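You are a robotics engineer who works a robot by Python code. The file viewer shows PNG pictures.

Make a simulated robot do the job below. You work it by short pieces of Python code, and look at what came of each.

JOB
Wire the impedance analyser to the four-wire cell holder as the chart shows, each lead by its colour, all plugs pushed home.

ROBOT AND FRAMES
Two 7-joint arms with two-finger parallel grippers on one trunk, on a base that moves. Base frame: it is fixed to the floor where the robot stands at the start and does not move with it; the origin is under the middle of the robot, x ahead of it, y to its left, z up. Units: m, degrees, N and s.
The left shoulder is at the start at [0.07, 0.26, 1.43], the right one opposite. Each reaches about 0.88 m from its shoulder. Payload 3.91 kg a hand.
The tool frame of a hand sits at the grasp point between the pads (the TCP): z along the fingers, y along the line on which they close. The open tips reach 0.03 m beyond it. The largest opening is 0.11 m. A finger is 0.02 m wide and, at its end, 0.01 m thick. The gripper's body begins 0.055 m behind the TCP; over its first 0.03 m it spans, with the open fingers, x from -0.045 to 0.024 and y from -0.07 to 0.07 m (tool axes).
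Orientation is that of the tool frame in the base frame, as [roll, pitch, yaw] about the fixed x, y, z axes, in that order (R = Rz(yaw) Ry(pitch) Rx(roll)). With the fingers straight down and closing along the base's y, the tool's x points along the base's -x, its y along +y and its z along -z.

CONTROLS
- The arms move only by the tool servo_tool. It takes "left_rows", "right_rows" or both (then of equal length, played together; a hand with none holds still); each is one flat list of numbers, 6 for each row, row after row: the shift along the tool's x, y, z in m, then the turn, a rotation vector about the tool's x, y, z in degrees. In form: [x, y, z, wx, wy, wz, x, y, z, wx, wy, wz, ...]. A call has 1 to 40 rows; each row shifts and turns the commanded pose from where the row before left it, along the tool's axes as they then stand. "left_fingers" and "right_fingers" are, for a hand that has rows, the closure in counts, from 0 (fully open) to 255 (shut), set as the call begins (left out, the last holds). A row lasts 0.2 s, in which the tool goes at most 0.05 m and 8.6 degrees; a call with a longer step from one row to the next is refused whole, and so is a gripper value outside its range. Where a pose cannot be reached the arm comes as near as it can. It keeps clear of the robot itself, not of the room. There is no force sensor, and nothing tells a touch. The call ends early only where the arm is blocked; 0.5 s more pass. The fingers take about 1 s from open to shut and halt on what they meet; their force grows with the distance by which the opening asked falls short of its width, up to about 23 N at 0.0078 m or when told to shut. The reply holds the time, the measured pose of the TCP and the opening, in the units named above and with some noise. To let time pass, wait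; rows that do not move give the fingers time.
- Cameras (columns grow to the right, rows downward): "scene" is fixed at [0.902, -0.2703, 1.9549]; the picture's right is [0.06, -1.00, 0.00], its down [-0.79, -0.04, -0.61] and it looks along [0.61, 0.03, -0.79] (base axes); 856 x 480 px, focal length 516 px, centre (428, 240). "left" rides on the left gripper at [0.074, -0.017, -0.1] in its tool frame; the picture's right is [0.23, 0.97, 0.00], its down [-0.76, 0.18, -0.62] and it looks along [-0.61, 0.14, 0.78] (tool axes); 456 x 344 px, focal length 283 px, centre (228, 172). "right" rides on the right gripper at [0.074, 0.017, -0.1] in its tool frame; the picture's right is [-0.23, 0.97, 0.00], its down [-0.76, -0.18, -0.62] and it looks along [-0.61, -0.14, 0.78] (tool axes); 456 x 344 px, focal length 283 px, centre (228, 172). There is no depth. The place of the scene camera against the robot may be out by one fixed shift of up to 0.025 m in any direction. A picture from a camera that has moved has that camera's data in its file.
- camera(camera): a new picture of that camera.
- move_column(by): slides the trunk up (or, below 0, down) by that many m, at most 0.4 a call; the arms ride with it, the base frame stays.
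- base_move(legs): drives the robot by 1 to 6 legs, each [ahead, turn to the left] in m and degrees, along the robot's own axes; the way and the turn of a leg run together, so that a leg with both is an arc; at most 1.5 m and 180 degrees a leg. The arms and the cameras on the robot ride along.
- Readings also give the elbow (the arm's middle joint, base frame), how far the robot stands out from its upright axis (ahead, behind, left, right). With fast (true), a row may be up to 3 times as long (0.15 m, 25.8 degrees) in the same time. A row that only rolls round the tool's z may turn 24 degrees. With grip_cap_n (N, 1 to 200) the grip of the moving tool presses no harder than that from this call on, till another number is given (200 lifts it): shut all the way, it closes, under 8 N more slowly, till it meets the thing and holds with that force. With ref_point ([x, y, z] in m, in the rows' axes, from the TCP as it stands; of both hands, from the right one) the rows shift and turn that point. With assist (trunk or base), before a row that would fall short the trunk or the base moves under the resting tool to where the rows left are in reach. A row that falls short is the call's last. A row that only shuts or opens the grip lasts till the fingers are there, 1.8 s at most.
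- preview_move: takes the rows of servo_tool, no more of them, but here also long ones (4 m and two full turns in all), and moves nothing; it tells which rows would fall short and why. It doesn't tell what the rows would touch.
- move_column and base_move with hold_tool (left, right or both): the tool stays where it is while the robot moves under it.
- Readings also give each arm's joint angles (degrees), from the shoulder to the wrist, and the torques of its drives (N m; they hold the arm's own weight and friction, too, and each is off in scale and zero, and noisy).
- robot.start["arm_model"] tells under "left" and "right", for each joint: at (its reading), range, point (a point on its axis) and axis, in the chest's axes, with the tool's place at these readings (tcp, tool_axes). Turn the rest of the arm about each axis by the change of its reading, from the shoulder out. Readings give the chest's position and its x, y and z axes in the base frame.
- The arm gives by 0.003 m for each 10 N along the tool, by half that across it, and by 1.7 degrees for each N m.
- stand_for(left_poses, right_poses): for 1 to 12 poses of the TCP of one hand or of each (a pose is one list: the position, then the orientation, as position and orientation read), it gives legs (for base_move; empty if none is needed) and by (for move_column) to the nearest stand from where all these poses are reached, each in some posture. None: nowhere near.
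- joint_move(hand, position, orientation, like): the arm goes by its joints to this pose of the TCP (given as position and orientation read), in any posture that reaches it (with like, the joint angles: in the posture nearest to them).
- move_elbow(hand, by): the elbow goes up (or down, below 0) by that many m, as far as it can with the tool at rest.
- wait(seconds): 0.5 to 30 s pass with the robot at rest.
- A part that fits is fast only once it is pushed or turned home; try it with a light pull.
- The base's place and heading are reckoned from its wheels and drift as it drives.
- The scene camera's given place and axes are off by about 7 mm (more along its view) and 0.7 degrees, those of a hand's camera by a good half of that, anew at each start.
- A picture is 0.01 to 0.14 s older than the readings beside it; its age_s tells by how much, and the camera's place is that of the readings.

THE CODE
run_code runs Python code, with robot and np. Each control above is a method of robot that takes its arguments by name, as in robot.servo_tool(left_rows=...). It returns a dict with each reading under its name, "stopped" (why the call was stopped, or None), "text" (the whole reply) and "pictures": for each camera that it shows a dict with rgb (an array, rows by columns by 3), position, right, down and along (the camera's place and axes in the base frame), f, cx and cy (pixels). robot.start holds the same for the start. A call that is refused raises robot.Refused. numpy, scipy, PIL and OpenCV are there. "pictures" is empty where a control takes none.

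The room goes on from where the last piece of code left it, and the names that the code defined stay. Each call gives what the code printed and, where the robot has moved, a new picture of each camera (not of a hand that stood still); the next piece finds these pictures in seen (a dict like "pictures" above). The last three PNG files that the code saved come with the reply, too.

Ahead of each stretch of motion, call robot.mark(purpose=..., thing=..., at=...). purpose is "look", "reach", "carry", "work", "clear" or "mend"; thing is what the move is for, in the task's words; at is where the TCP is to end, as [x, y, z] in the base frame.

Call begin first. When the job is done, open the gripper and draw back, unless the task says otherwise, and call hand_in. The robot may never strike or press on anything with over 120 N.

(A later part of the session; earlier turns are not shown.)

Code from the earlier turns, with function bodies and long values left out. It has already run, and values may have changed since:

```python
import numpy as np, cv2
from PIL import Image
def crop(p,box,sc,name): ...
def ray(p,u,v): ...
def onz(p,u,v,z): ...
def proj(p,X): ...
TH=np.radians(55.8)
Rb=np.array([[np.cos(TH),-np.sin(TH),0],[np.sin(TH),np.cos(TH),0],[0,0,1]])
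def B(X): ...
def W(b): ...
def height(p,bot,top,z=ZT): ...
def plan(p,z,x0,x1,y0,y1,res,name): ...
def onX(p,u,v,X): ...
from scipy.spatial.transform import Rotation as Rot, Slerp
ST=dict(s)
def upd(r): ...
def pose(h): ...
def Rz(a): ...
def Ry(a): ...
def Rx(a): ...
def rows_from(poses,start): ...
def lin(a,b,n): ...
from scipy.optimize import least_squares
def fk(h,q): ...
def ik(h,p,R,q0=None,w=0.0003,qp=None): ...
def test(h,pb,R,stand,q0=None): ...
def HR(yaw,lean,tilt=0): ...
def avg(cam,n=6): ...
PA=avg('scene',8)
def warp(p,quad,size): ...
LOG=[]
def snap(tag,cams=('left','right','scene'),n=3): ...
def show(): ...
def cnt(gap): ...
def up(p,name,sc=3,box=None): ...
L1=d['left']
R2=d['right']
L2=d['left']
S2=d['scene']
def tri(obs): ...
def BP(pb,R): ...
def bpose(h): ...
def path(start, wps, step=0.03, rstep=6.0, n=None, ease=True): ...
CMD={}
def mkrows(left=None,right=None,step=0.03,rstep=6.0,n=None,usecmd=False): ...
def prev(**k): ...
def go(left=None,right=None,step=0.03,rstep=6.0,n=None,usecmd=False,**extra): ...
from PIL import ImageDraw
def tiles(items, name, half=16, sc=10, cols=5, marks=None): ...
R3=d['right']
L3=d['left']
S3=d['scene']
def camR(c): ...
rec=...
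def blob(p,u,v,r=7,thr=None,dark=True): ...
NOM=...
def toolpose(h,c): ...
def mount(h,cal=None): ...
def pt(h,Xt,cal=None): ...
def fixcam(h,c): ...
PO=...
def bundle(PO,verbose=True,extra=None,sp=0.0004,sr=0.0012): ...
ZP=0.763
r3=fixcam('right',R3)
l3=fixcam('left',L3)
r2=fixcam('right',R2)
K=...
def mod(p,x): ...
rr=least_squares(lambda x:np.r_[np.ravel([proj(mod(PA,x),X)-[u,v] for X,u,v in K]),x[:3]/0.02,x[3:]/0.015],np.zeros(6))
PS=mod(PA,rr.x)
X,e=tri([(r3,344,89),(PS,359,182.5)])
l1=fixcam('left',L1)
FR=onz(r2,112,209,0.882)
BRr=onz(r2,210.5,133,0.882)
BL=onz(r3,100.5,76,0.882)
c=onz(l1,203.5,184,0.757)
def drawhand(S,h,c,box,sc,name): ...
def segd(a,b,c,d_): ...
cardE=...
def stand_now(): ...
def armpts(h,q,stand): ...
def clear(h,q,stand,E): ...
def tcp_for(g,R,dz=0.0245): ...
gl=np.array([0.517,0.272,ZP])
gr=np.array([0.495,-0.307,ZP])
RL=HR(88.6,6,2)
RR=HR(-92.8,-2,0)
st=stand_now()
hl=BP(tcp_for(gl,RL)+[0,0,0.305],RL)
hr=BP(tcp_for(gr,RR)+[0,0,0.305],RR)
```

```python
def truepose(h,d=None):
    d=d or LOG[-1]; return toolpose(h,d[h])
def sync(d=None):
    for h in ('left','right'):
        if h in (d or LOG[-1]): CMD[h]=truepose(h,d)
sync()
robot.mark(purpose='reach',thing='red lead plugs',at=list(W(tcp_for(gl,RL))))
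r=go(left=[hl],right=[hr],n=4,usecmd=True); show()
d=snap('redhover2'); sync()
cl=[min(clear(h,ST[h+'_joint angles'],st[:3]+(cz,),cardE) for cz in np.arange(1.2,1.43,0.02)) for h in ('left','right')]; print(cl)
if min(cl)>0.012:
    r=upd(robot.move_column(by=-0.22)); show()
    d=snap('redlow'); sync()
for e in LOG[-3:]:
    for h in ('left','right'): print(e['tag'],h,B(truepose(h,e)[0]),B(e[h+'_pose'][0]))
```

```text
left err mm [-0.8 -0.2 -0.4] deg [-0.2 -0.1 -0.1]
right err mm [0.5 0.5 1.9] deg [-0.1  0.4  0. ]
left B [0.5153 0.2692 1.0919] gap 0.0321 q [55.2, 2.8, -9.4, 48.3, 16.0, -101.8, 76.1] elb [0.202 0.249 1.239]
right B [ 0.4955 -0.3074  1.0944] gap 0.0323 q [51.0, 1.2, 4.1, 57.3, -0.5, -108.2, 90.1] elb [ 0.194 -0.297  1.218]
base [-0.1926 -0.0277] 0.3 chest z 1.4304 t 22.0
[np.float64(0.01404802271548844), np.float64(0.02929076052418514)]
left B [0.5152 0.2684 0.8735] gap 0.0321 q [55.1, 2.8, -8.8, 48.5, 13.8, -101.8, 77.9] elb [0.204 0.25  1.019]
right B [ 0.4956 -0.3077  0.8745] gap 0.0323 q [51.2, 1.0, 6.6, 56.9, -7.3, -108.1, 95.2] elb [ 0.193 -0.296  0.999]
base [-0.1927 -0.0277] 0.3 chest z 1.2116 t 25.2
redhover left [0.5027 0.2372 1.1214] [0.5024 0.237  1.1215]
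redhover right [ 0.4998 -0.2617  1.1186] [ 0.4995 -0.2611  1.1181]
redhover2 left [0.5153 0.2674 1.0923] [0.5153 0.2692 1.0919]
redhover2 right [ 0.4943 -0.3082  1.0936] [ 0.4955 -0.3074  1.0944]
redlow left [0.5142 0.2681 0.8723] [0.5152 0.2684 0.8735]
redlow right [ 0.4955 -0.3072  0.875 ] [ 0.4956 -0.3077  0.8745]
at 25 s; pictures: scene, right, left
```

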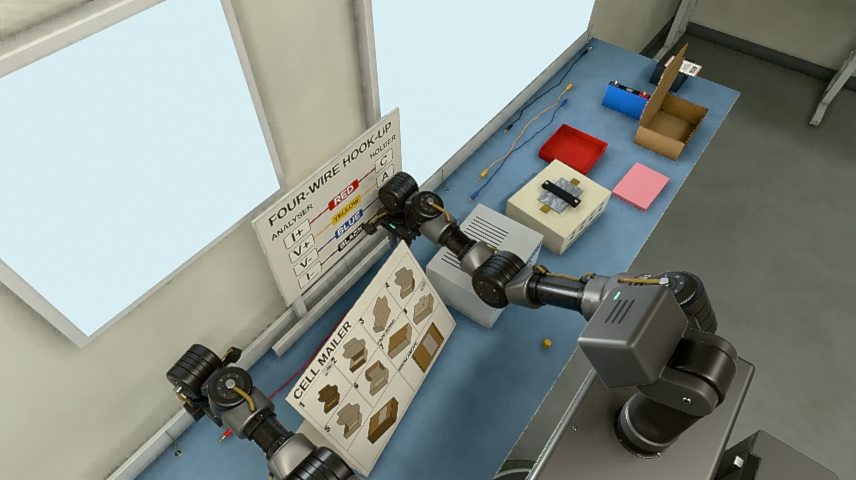

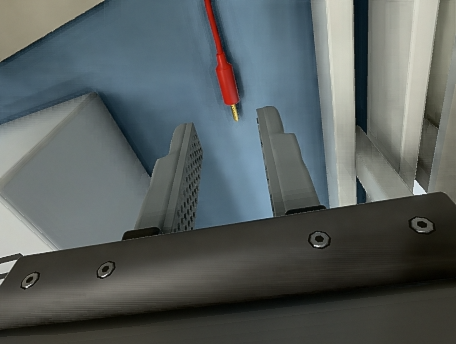

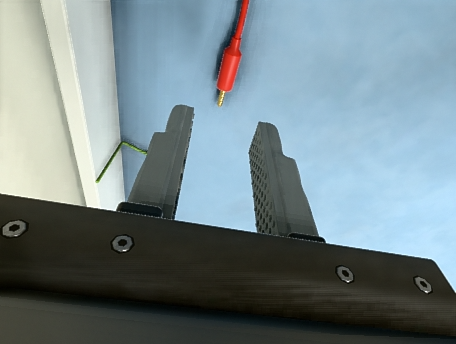

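```python
def toolpose(h,c):
    Rt=camR(c)@NOM[h][1].T; p=np.array(c['position'])-Rt@NOM[h][0]
    if 'tp' in c:
        p=(p+c['tp'][0])/2; Rt=Rot.from_matrix([Rt,c['tp'][1]]).mean().as_matrix()
    return p,Rt
for e in rec[:1]+LOG:
    for h in ('left','right'): e[h]['tp']=e[h+'_pose']
_snap=snap
def snap(tag,cams=('left','right','scene'),n=3):
    d=_snap(tag,cams,n)
    for h in ('left','right'):
        if h in d: d[h]['tp']=d[h+'_pose']
    return d
R4,L4=LOG[-2]['right'],LOG[-2]['left'];R5,L5=LOG[-1]['right'],LOG[-1]['left']
tiles([(R5,228,88),(L5,228,72)],'a.png',half=40,sc=10)
a=proj(fixcam('right',R4),W(gr));b=proj(fixcam('left',L4),W(gl))
tiles([(R4,*a),(L4,*b)],'b.png',half=26,sc=14)
```

```text
at 25 s; pictures: a.png, b.png
```

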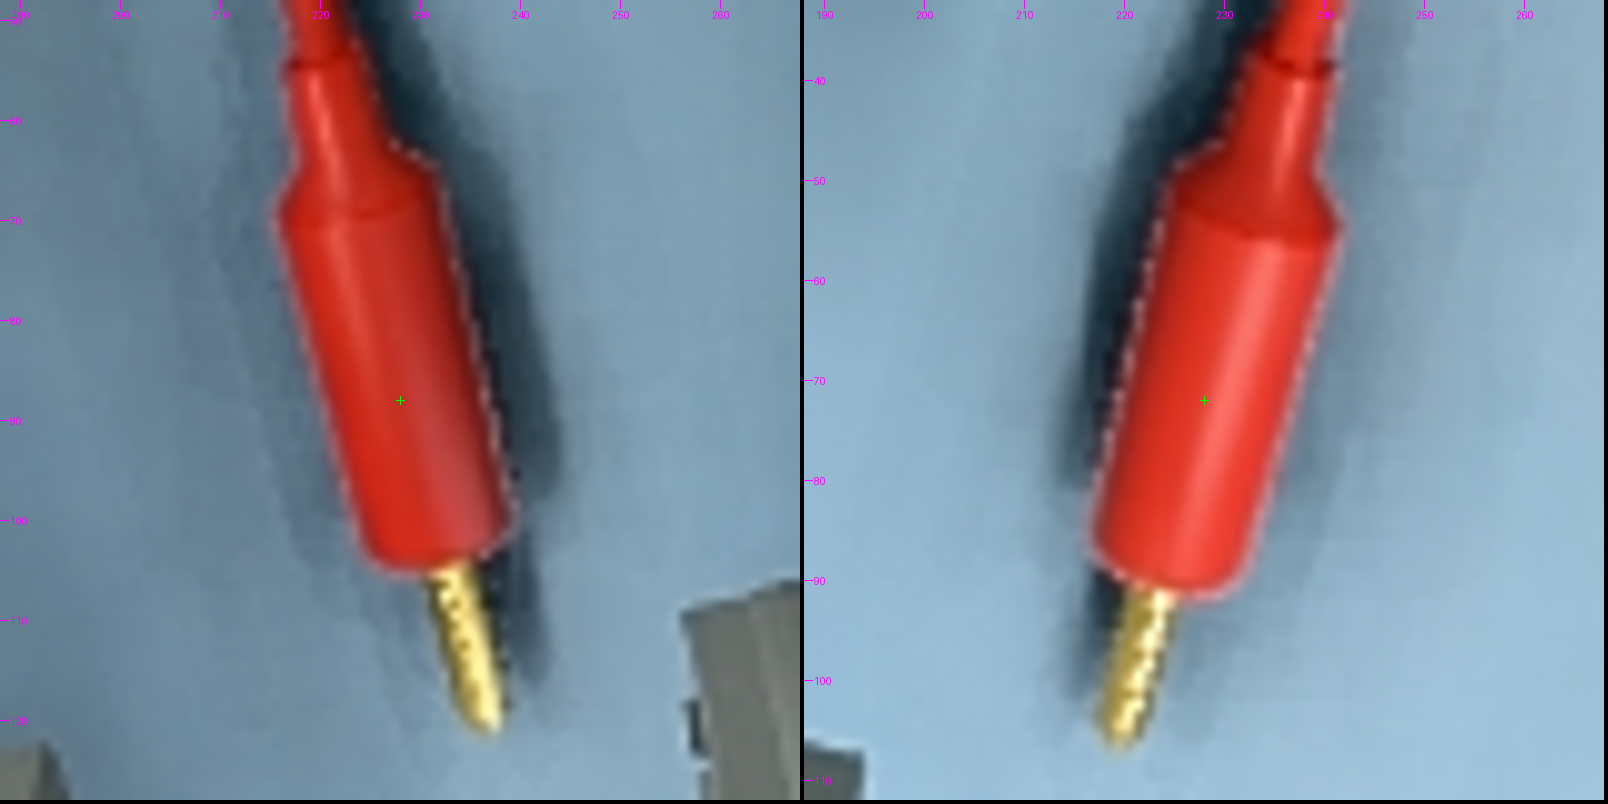

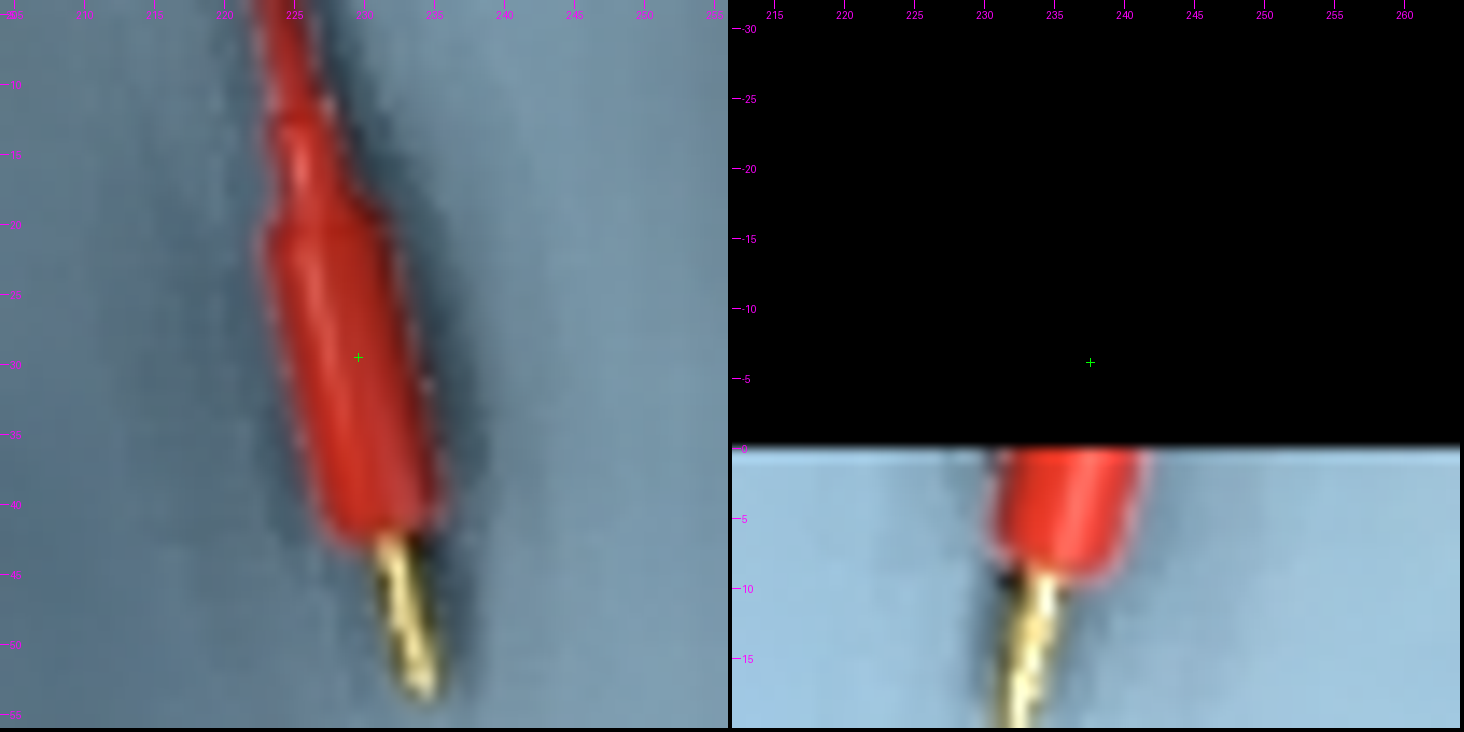

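```python
PG=dict(Lp=0.018,rb=0.0062,Lb=0.029)
ang=np.linspace(0,2*np.pi,20,endpoint=False)
def plug_parts(F,D,g=None):
    g=g or PG; Lp,rb,Lb=g['Lp'],g['rb'],g['Lb']
    D=D/np.linalg.norm(D); e1=np.cross(D,[0.01,0.02,1]); e1/=np.linalg.norm(e1); e2=np.cross(D,e1)
    C=np.cos(ang)[:,None]*e1+np.sin(ang)[:,None]*e2
    prof=[[(Lp,0.0009),(Lp-0.002,0.002),(0,0.002)],[(0,rb-0.0006),(-0.0008,rb),(-Lb,rb),(-Lb-0.003,0.0036)],[(-Lb,0.0036),(-Lb-0.011,0.003)]]
    return [np.vstack([F+D*s_+C*r_ for s_,r_ in pr]) for pr in prof]
def projN(p,X):
    d_=X-p['position']; z=d_@p['along']; return np.c_[p['cx']+p['f']*(d_@p['right'])/z,p['cy']+p['f']*(d_@p['down'])/z]
from scipy.spatial import ConvexHull
def sdf(p,parts,UV):
    out=[]
    for X in parts:
        eq=ConvexHull(projN(p,X)).equations; out.append((UV@eq[:,:2].T+eq[:,2]).max(1))
    return np.min(out,0)
def plugness(p,col):
    a=p['rgb'].astype(float); R_,G_,B_=a[...,0],a[...,1],a[...,2]; S_=a.sum(2)+30
    warm=np.clip(((R_-B_)/S_+0.09)/0.2,0,1)
    if col in ('red','yellow'): return warm
    if col=='blue': return np.maximum(warm,np.clip(((B_-G_)/S_-0.09)/0.12,0,1))
    return np.maximum(warm,np.clip((0.45-cv2.GaussianBlur(B_,(0,0),0.3)/np.median(B_[:200]))/0.2,0,1))
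def dirv(yaw,pitch): return np.array([np.cos(yaw)*np.cos(pitch),np.sin(yaw)*np.cos(pitch),np.sin(pitch)])
def overlay(views,name,sc=9,half=42):
    T=[]
    for p,F,D in views:
        c=proj(p,F-D*0.008); u0,v0=int(c[0])-half,int(c[1])-half
        im=Image.fromarray(p['rgb']).crop((u0,v0,u0+2*half,v0+2*half)).resize((2*half*sc,)*2,Image.BICUBIC); dr=ImageDraw.Draw(im)
        for X in plug_parts(F,D):
            U=projN(p,X); U=(U[ConvexHull(U).vertices]-[u0,v0])*sc; dr.polygon([tuple(x) for x in U],outline=(0,255,0))
        T.append(np.array(im))
    Image.fromarray(np.hstack(T)).save(name)
def fitplug(h,pics,F0,yaw0,col,freegeom=False,zprior=None,psd=0.02):
    # F0 in bench axes; returns F (bench), yaw, pitch
    cams=[fixcam(h,c) for c in pics]; maps=[plugness(c,col) for c in pics]
    x=np.r_[F0,np.radians(yaw0),0,PG['Lp'],PG['rb'],PG['Lb'],np.zeros(len(pics))]
    for soft,band in ((2.0,9),(1.0,5),(0.45,2.5)):
        g=dict(Lp=x[5],rb=x[6],Lb=x[7]); parts=plug_parts(W(x[:3]),Rb@dirv(x[3],x[4]),g); sel=[]
        for c,m in zip(cams,maps):
            U=projN(c,np.vstack(parts)); lo=np.maximum(U.min(0)-band-1,0).astype(int); hi=np.minimum(U.max(0)+band+1,[456,344]).astype(int)
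            uu,vv=np.meshgrid(np.arange(lo[0],hi[0]),np.arange(lo[1],hi[1])); UV=np.c_[uu.ravel(),vv.ravel()]
            sd_=sdf(c,parts,UV+.5); e=proj(c,W(x[:3])-Rb@dirv(x[3],x[4])*(x[7]+0.008)); t=proj(c,W(x[:3]))-e
            k=(np.abs(sd_)<band)&((UV+.5-e)@t>0); mm=cv2.GaussianBlur(m,(0,0),soft*1.2) if soft>0.5 else m
            sel.append((UV[k]+.5,mm[UV[k,1],UV[k,0]]))
        def f(y):
            g=dict(Lp=y[5],rb=y[6],Lb=y[7]); parts=plug_parts(W(y[:3]),Rb@dirv(y[3],y[4]),g)
            r_=[(1/(1+np.exp((sdf(c,parts,UV)-y[8+i])/soft))-m)/0.3 for i,(c,(UV,m)) in enumerate(zip(cams,sel))]
            pr=[y[4]/psd]+list((y[5:8]-[PG['Lp'],PG['rb'],PG['Lb']])/(0.002 if freegeom else 0.00002))+list(y[8:]/0.2)
            if zprior: pr.append((y[2]-zprior[0])/zprior[1])
            return np.r_[np.concatenate(r_),pr]
        o=least_squares(f,x,x_scale=np.r_[[1e-3]*3,.02,.02,[1e-3]*3,[.3]*len(pics)],diff_step=None); x=o.x
    print(h,'F',x[:3].round(4),'yaw %.1f pitch %.1f'%tuple(np.degrees(x[3:5])),'geom',(x[5:8]*1000).round(2),'dil',x[8:].round(2),'rms %.2f'%(np.std(o.fun)*.3))
    return x[:3],np.degrees(x[3]),np.degrees(x[4]),x,cams
fr=fitplug('right',[R3,R4,R5],[0.4944,-0.3225,ZP],-92.8,'red',True)
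fl=fitplug('left',[L3,L4,L5],[0.5172,0.2875,ZP],88.6,'red',True)
PG.update(zip(('Lp','rb','Lb'),(fr[3][5:8]+fl[3][5:8])/2))
overlay([(f[4][-1],W(f[0]),Rb@dirv(*f[3][3:5])) for f in (fr,fl)],'a.png')
overlay([(f[4][0],W(f[0]),Rb@dirv(*f[3][3:5])) for f in (fr,fl)],'b.png',half=25,sc=14)
```

```text
right F [ 0.4938 -0.3228  0.7638] yaw -91.9 pitch -0.5 geom [16.23  6.37 28.19] dil [0.55 0.61 0.58] rms 0.12
left F [0.5171 0.2858 0.7699] yaw 87.9 pitch -1.7 geom [15.84  6.33 27.88] dil [0.51 0.5  0.4 ] rms 0.12
at 25 s; pictures: a.png, b.png
```

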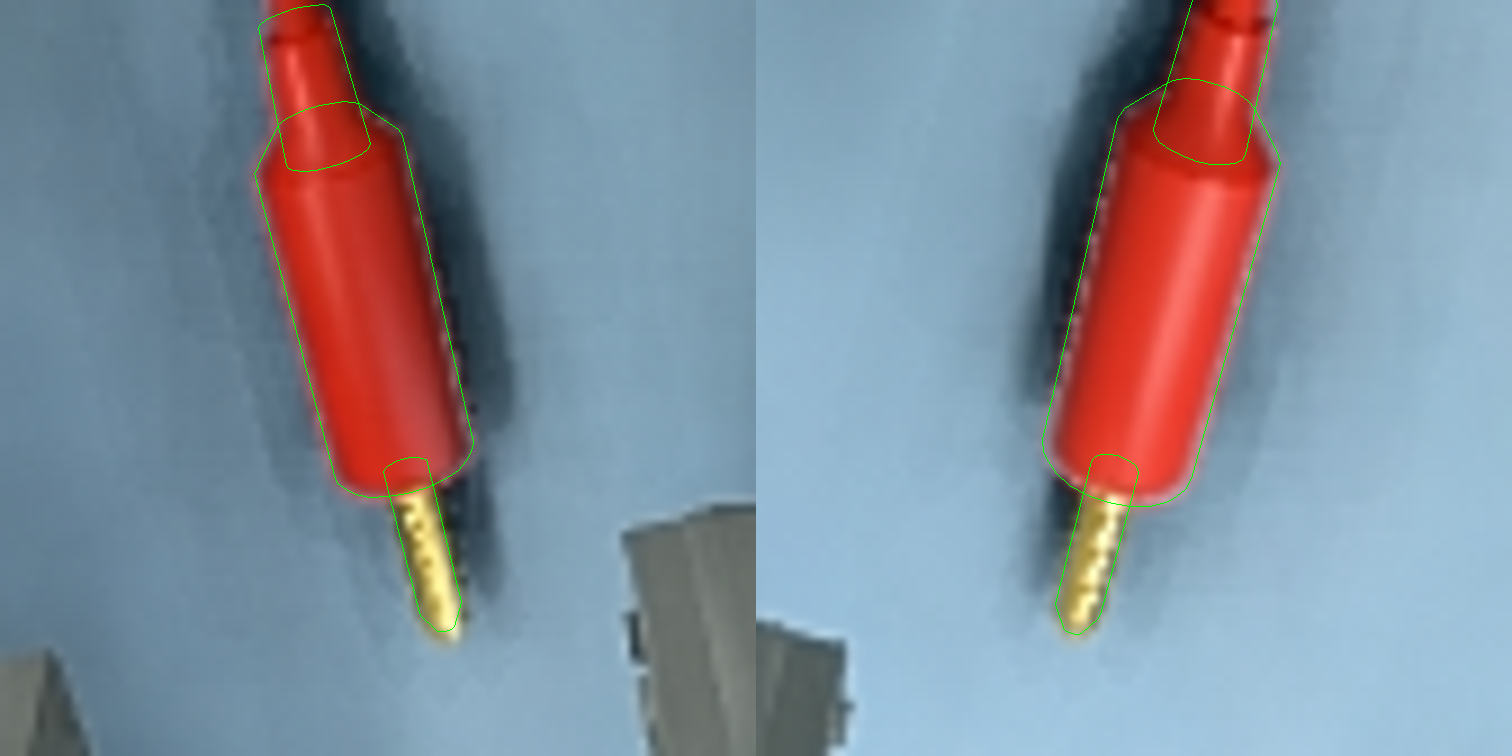

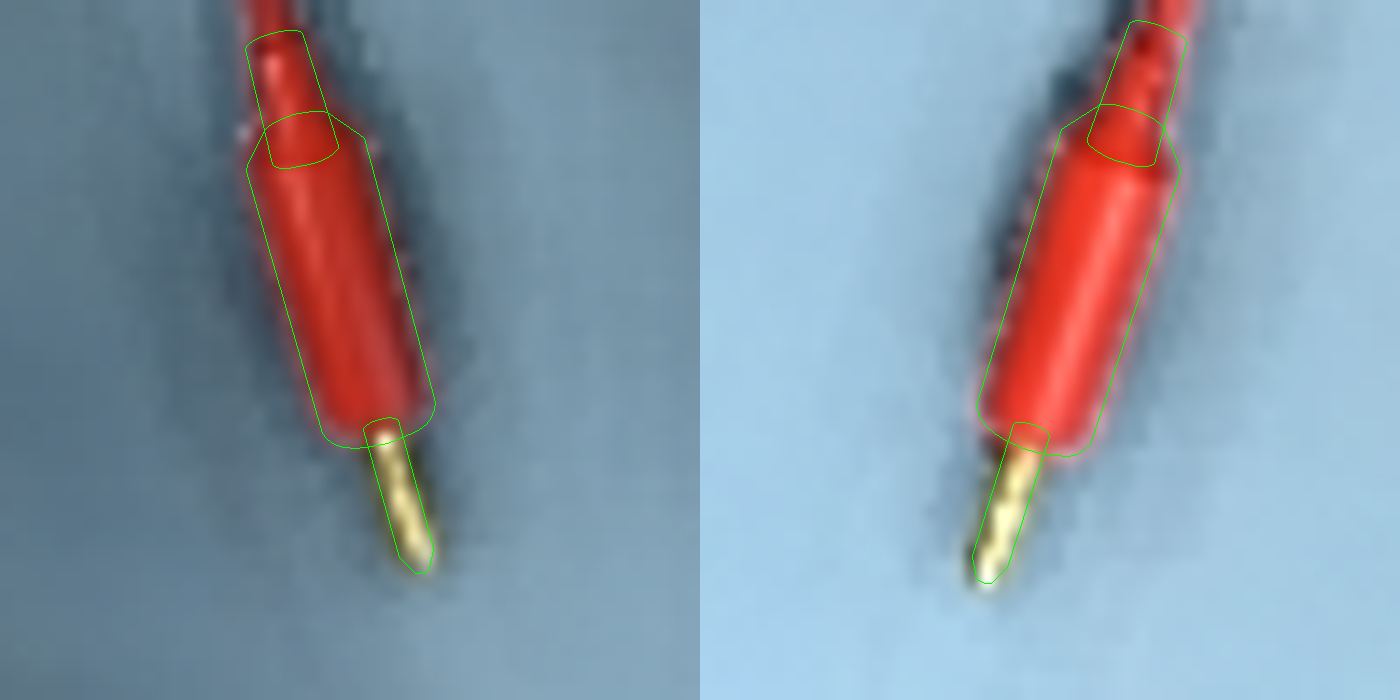

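```python
def enh(p,g=0.7):
    o=dict(p); o['rgb']=(255*(p['rgb']/255.)**g).astype(np.uint8); return o
up(R4,'a.png',3.5,(0,0,456,260));up(R5,'b.png',3.5,(0,0,456,260));up(L4,'c.png',3.5,(0,0,456,260))
```

```text
at 25 s; pictures: a.png, b.png, c.png
```

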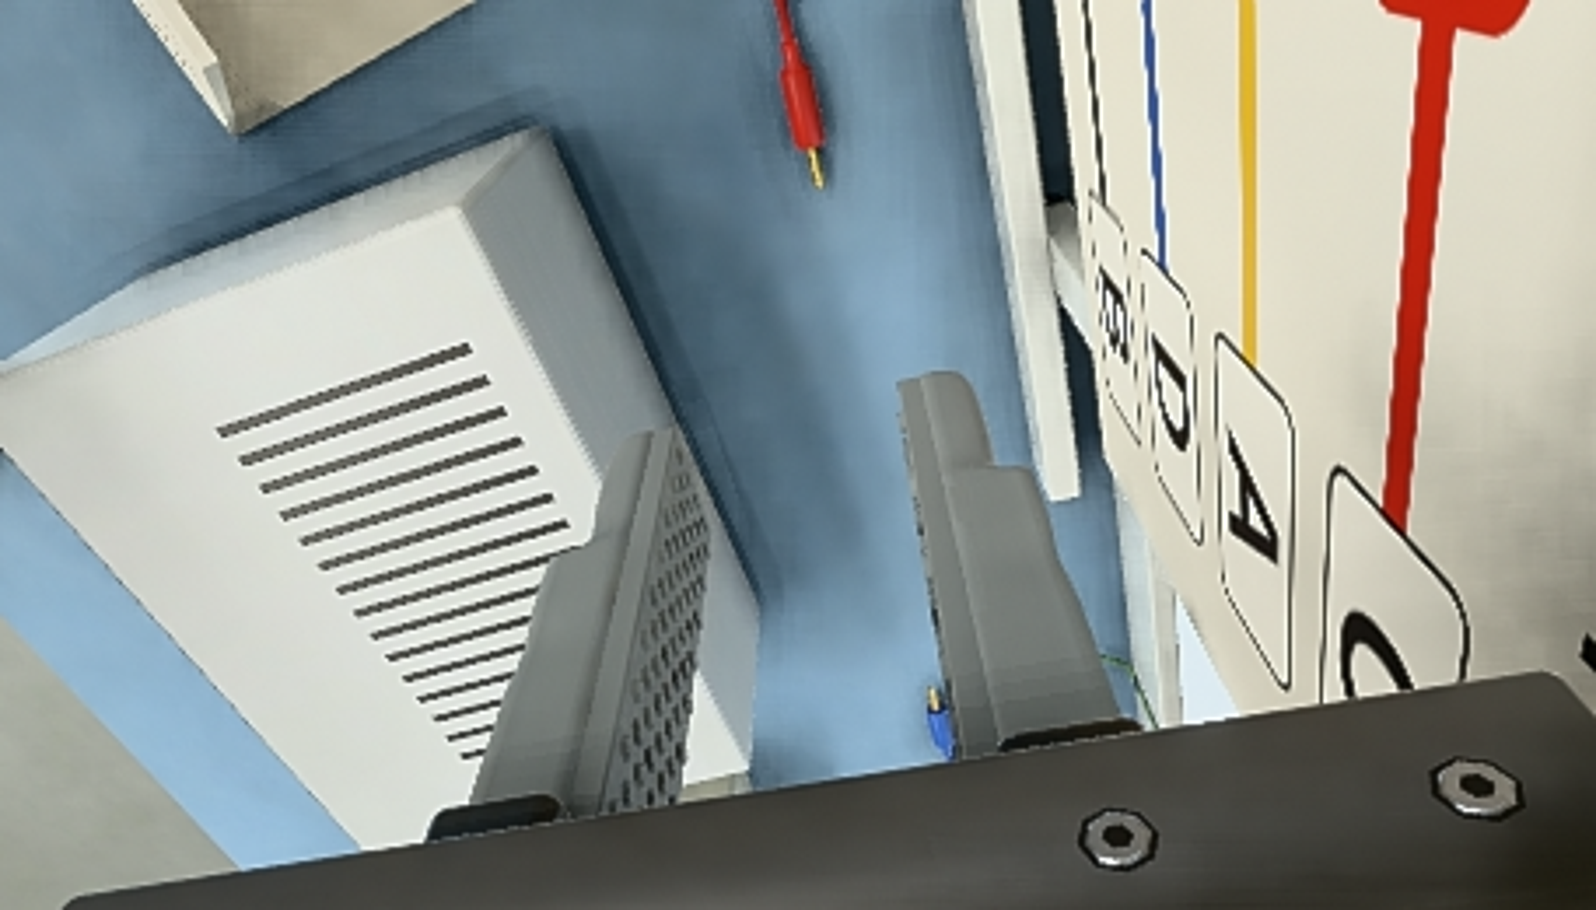

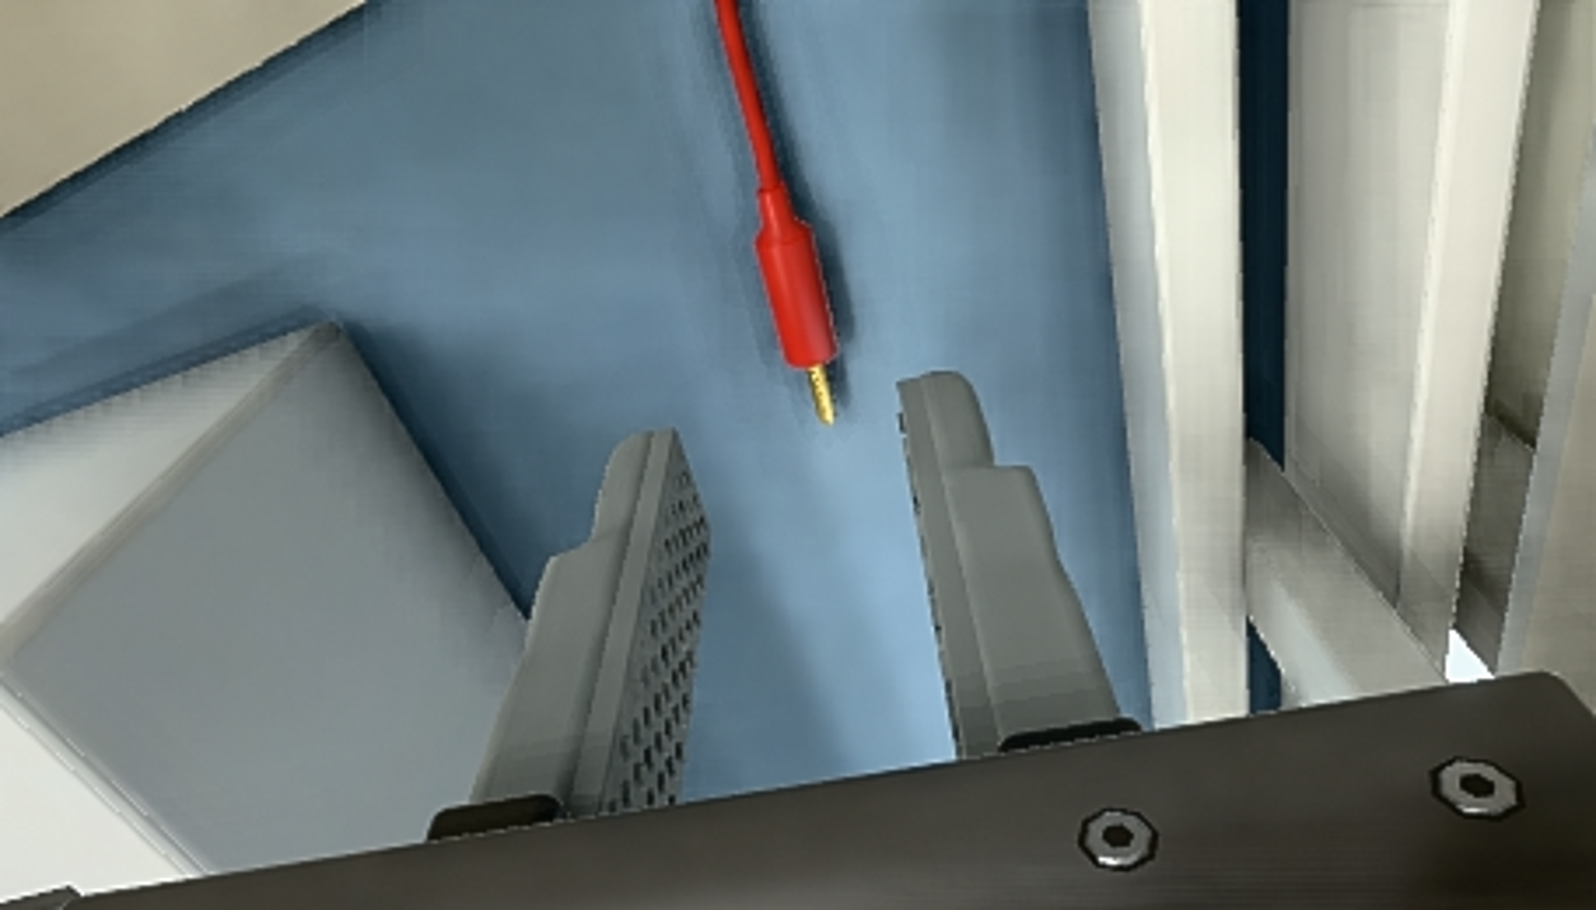

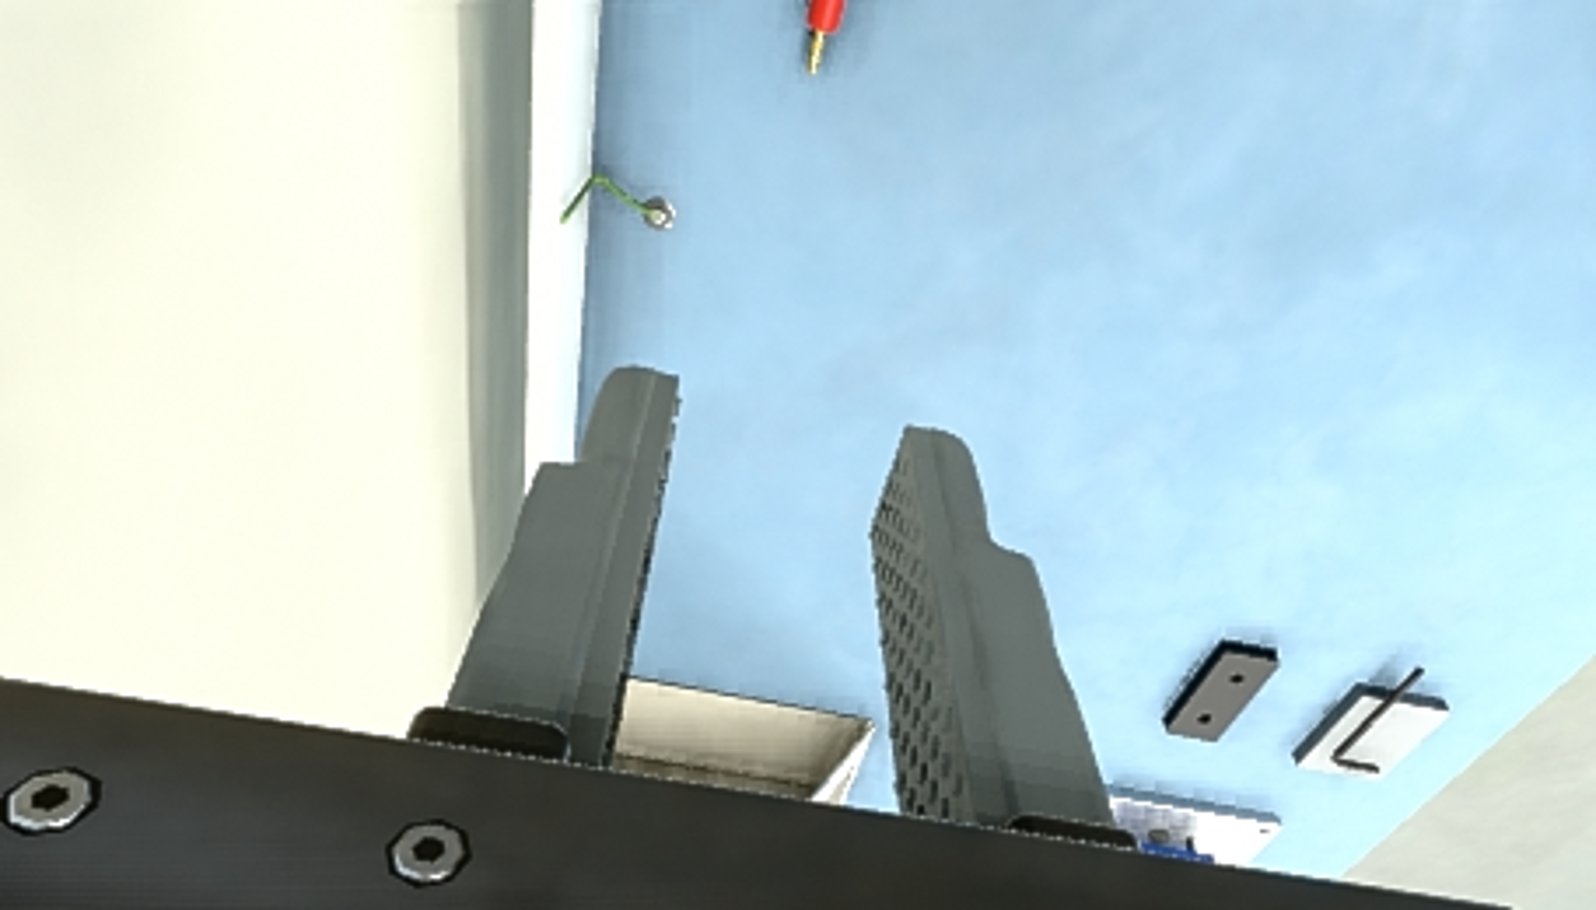

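```python
it=[(R3,111.5,42.5),(R4,155.3,35.8),(R5,96,91.5),(R4,62.5,123.7),(R4,134.3,99.2),(R4,266.5/1,196.3),
(L3,195.7,68.3),(L4,170.6,51),(L5,122.5,142),(L3,185.3,79.5),(L4,161,63.5),(L5,97,182),(L4,344,205.5),(L4,353.4,194),(L4,232.3,21),(L5,219.3,106.7),(R4,234.3,53.7),(R5,237,121.5)]
tiles(it,'a.png',half=13,sc=10,cols=6)
```

```text
at 25 s; pictures: a.png
```

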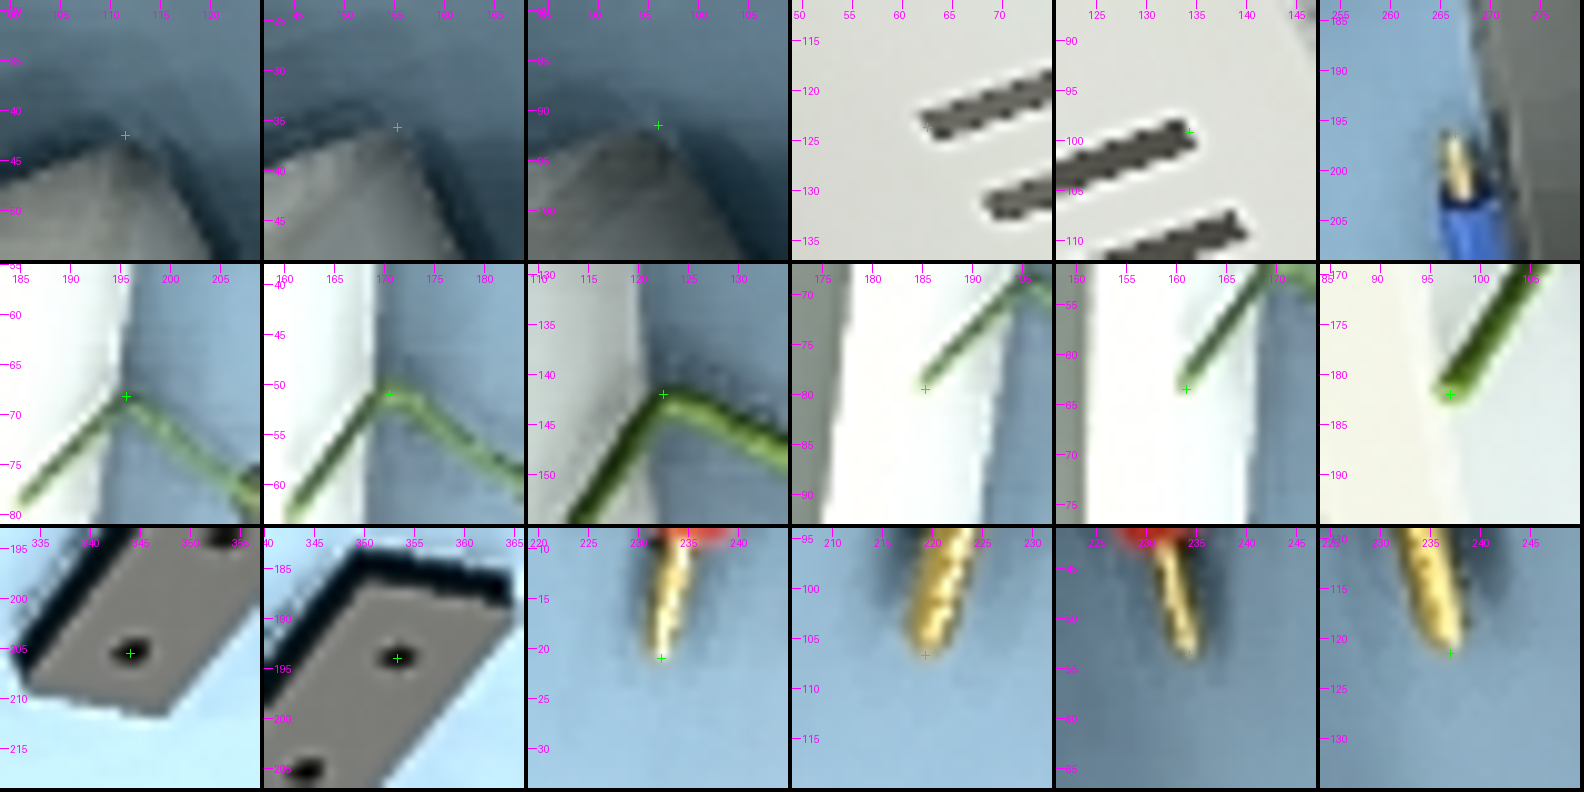

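```python
PO['v1'].append(('right',R4,62.4,123.6));PO['v2'].append(('right',R4,134.4,99.2));PO['bt'].append(('right',R4,266.1,195.9))
PO['h1'].append(('left',L4,344,205.4));PO['h2'].append(('left',L4,353.4,194))
PO['ab']=[('right',R3,111.7,43.3),('right',R4,154.8,36.3),('right',R5,95.3,92)]
PO['wb']=[('left',L3,195.6,68.5),('left',L4,170.3,50.6),('left',L5,122.4,142.2)]
PO['we']=[('left',L3,185.2,78.9),('left',L4,160.9,62.9),('left',L5,97.1,181.4)]
PO['lt']=[('left',L3,251.2,48.2),('left',L4,232.1,21.2),('left',L5,219.4,106.8)]
PO['rt']=[('right',R3,192.3,58.5),('right',R4,234.4,53.7),('right',R5,236.9,121.6)]
Xs=bundle(PO)
Xs=bundle(PO,extra=lambda X:[(X[k][2]-X['rt'][2])/0.0003 for k in ('lt','bt','yt')]+[(X['v1'][2]-X[k][2])/0.0002 for k in ('v2','v3')])
```

```text
rms fing 0.27 screws 0.04 pts 0.12 (px) max pts 0.38008666140001424
left [1.33 2.45 0.52] [-0.18  0.02  0.01] sd [0.44 0.24 0.87] [0.14 0.1  0.06]
right [ 2.05 -0.44 -1.64] [ 0.02  0.23 -0.09] sd [0.44 0.26 0.86] [0.13 0.1  0.06]
geom [ 30.08   9.73   0.66  23.62 -63.65  45.54  24.99] [0.82 0.1  0.17]
v1 [ 0.275  -0.3329  0.8842] [0.6 0.9 1.2]
v2 [ 0.3742 -0.3287  0.884 ] [0.6 0.7 1.2]
v3 [ 0.2834 -0.5009  0.8841] [1.3 1.6 1.7]
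bt [ 0.4845 -0.6201  0.7665] [2.5 1.7 2.7]
yt [ 0.5143 -0.7183  0.7646] [4.1 2.2 3.4]
h1 [0.1923 0.6178 0.7692] [3.5 1.3 2.5]
h2 [0.1922 0.5771 0.7698] [3.1 1.2 2.4]
ab [ 0.3883 -0.2878  0.7565] [0.7 1.2 2.4]
wb [0.5979 0.3644 0.7633] [1.2 1.6 2.3]
we [0.5995 0.3597 0.8185] [1.  1.3 1.6]
lt [0.5173 0.3046 0.7664] [1.4 1.  2.9]
rt [ 0.4935 -0.339   0.7669] [1.2 1.2 3.4]
rms fing 0.27 screws 0.04 pts 0.12 (px) max pts 0.39420612581511705
left [1.33 2.46 0.56] [-0.19  0.02  0.01] sd [0.43 0.24 0.84] [0.13 0.1  0.06]
right [ 2.06 -0.44 -1.6 ] [ 0.02  0.23 -0.09] sd [0.43 0.26 0.84] [0.13 0.1  0.06]
geom [ 30.11   9.73   0.66  23.64 -63.62  45.53  24.99] [0.81 0.1  0.17]
v1 [ 0.275  -0.333   0.8842] [0.6 0.8 1. ]
v2 [ 0.3742 -0.3287  0.8842] [0.6 0.7 1. ]
v3 [ 0.2835 -0.5009  0.8842] [1.1 1.3 1. ]
bt [ 0.4845 -0.6203  0.7663] [2.  1.6 1.7]
yt [ 0.5139 -0.7165  0.7663] [2.8 1.9 1.7]
h1 [0.1923 0.6178 0.7692] [3.5 1.2 2.5]
h2 [0.1922 0.5771 0.7698] [3.1 1.1 2.4]
ab [ 0.3883 -0.2879  0.7564] [0.7 1.2 2.3]
wb [0.598  0.3645 0.7633] [1.1 1.4 2. ]
we [0.5995 0.3597 0.8185] [0.9 1.1 1.4]
lt [0.5173 0.3047 0.7663] [1.  0.7 1.7]
rt [ 0.4935 -0.3393  0.7663] [0.8 0.8 1.7]
at 25 s; pictures: none, as the robot has not moved
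```

```python
ZP=0.766;ZT=0.760
PG.update(Lp=0.0168,rb=0.0062,Lb=0.028)
fr=fitplug('right',[R5],[0.4938,-0.3222,ZP],-92,'red',zprior=(ZP,0.00002),psd=0.002)
fl=fitplug('left',[L5],[0.5172,0.2875,ZP],88,'red',zprior=(ZP,0.00002),psd=0.002)
def grasp_pose(f,lean,tilt,back=0.0175,clr=0.001,gap=0.02,dyaw=0):
    R=HR(f[1]+dyaw,lean,tilt); g=f[0]-dirv(np.radians(f[1]),0)*back
    low=min((R@np.array([sx*0.0097,sy*(gap/2+0.006),0.03]))[2] for sx in (-1,1) for sy in (-1,1))
    z=ZT+clr-low; k=(z-g[2])/-R[2,2]; print('plug at tool z %.4f'%k)
    return g-R[:,2]*k,R
GL=grasp_pose(fl,6,1.5);GR=grasp_pose(fr,-2,0); print(GL[0],GR[0])
sync()
prev(left=[BP(*GL)],right=[BP(*GR)],n=7,usecmd=True)
robot.mark(purpose='reach',thing='red lead plugs',at=list(W(GL[0])))
r=go(left=[BP(*GL)],right=[BP(*GR)],n=7,usecmd=True,left_fingers=cnt(0.026),right_fingers=cnt(0.026)); show()
print([clear(h,ST[h+'_joint angles'],stand_now(),cardE) for h in ('left','right')],ST['left_joint torques'],ST['right_joint torques'])
d=snap('redat')
for h in ('left','right'): print(B(truepose(h)[0]))
overlay([(fixcam(h,d[h]),W(f[0]),Rb@dirv(*f[3][3:5])) for h,f in (('right',fr),('left',fl))],'a.png',sc=7,half=56)
```

```text
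right F [ 0.494  -0.3221  0.766 ] yaw -91.9 pitch -0.0 geom [16.8   6.21 28.  ] dil [0.59] rms 0.12
left F [0.5169 0.2877 0.766 ] yaw 87.9 pitch -0.1 geom [16.79  6.23 28.  ] dil [0.61] rms 0.13
plug at tool z 0.0264
plug at tool z 0.0253
[0.5155 0.2675 0.7923] [ 0.4946 -0.3055  0.7913]
preview 7 rows: every row is in reach
left err mm [ 0.8 -1.8 -0.5] deg [0.2 0.3 0.1]
right err mm [ 0.1 -0.7  0.1] deg [ 0.2 -0.1 -0.1]
left B [0.5163 0.2656 0.7918] gap 0.0264 q [55.4, 0.9, -5.6, 32.5, 11.9, -86.1, 78.1] elb [0.204 0.239 1.021]
right B [ 0.4947 -0.3062  0.7914] gap 0.0263 q [49.3, 1.7, 4.7, 45.0, -6.0, -94.7, 93.8] elb [ 0.184 -0.299  0.987]
base [-0.1926 -0.0277] 0.3 chest z 1.2116 t 27.1
[np.float64(0.012297591531056438), np.float64(0.028270222218679003)] [27.86, -0.61, -1.58, 8.5, 0.06, 0.29, -0.23] [32.55, 2.27, 1.49, 5.94, 0.06, -0.49, 0.12]
[0.5167 0.2662 0.7912]
[ 0.4941 -0.3059  0.7912]
at 27 s; pictures: scene, right, left, a.png
```

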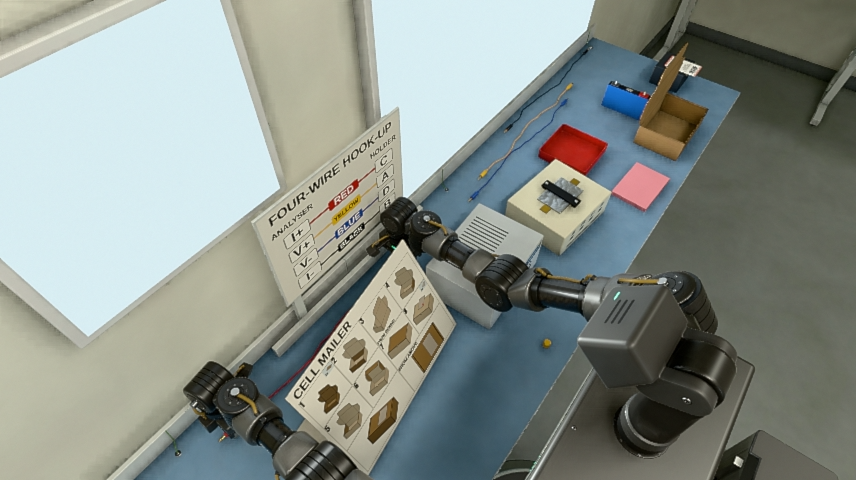

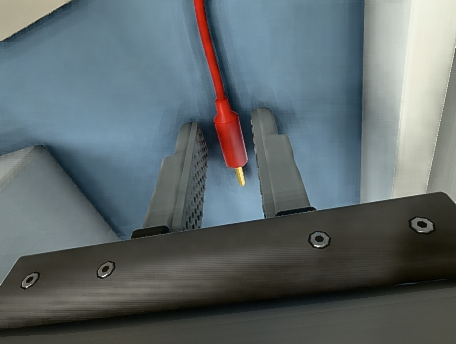

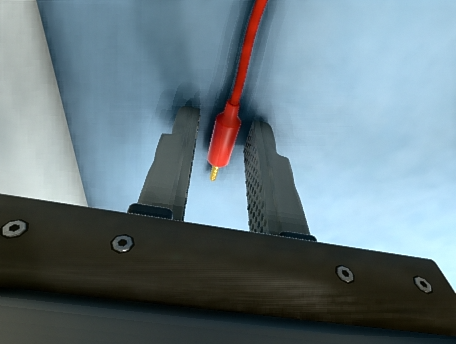

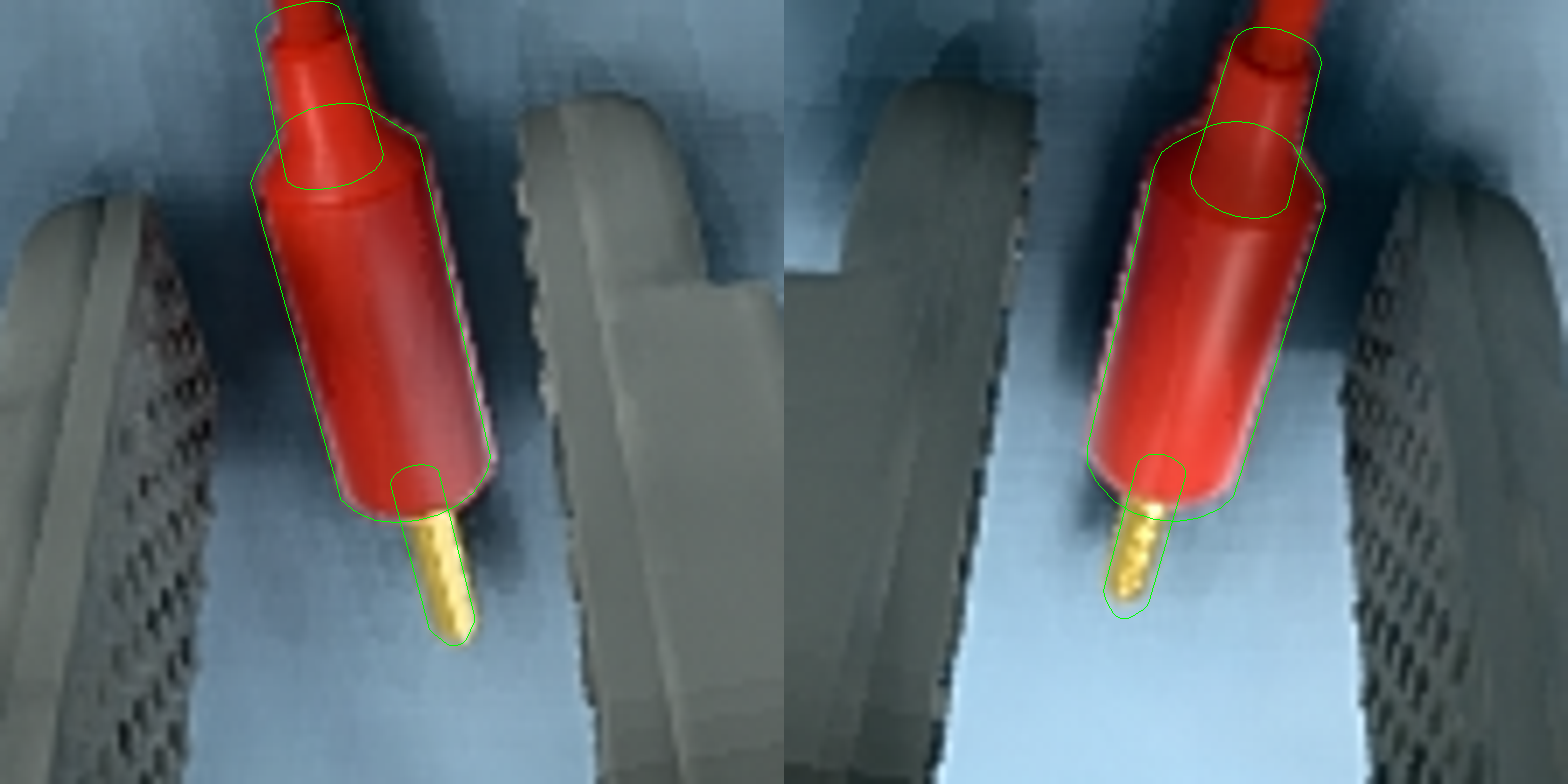

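```python
R6,L6=d['right'],d['left']
def plugness(p,col):
    a=p['rgb'].astype(float); R_,G_,B_=a[...,0],a[...,1],a[...,2]; S_=a.sum(2)+30
    gold=np.clip(((R_+G_)/2-B_+5)/45,0,1)*(G_>0.6*R_)
    if col=='red': return np.maximum(gold,np.clip((R_-G_+10)/100,0,1))
    if col=='yellow': return np.clip(((R_+G_)/2-B_+5)/70,0,1)
    if col=='blue': return np.maximum(gold,np.clip((B_-G_-30)/45,0,1))
    return np.maximum(gold,np.clip((0.45-cv2.GaussianBlur(B_,(0,0),0.3)/np.median(B_[:200]))/0.2,0,1))
fr=fitplug('right',[R3,R4,R5,R6],fr[0],fr[1],'red',True,psd=0.3)
fl=fitplug('left',[L3,L5,L6],fl[0],fl[1],'red',True,psd=0.3)
PG.update(zip(('Lp','rb','Lb'),(fr[3][5:8]+fl[3][5:8])/2))
overlay([(f[4][-1],W(f[0]),Rb@dirv(*f[3][3:5])) for f in (fr,fl)],'a.png',sc=7,half=56)
```

```text
right F [ 0.4939 -0.3234  0.7638] yaw -91.4 pitch 3.4 geom [15.95  6.16 27.72] dil [0.19 0.24 0.24 0.32] rms 0.12
left F [0.5169 0.2891 0.7632] yaw 87.8 pitch 0.2 geom [16.2   6.22 28.09] dil [0.24 0.29 0.05] rms 0.12
at 27 s; pictures: a.png
```

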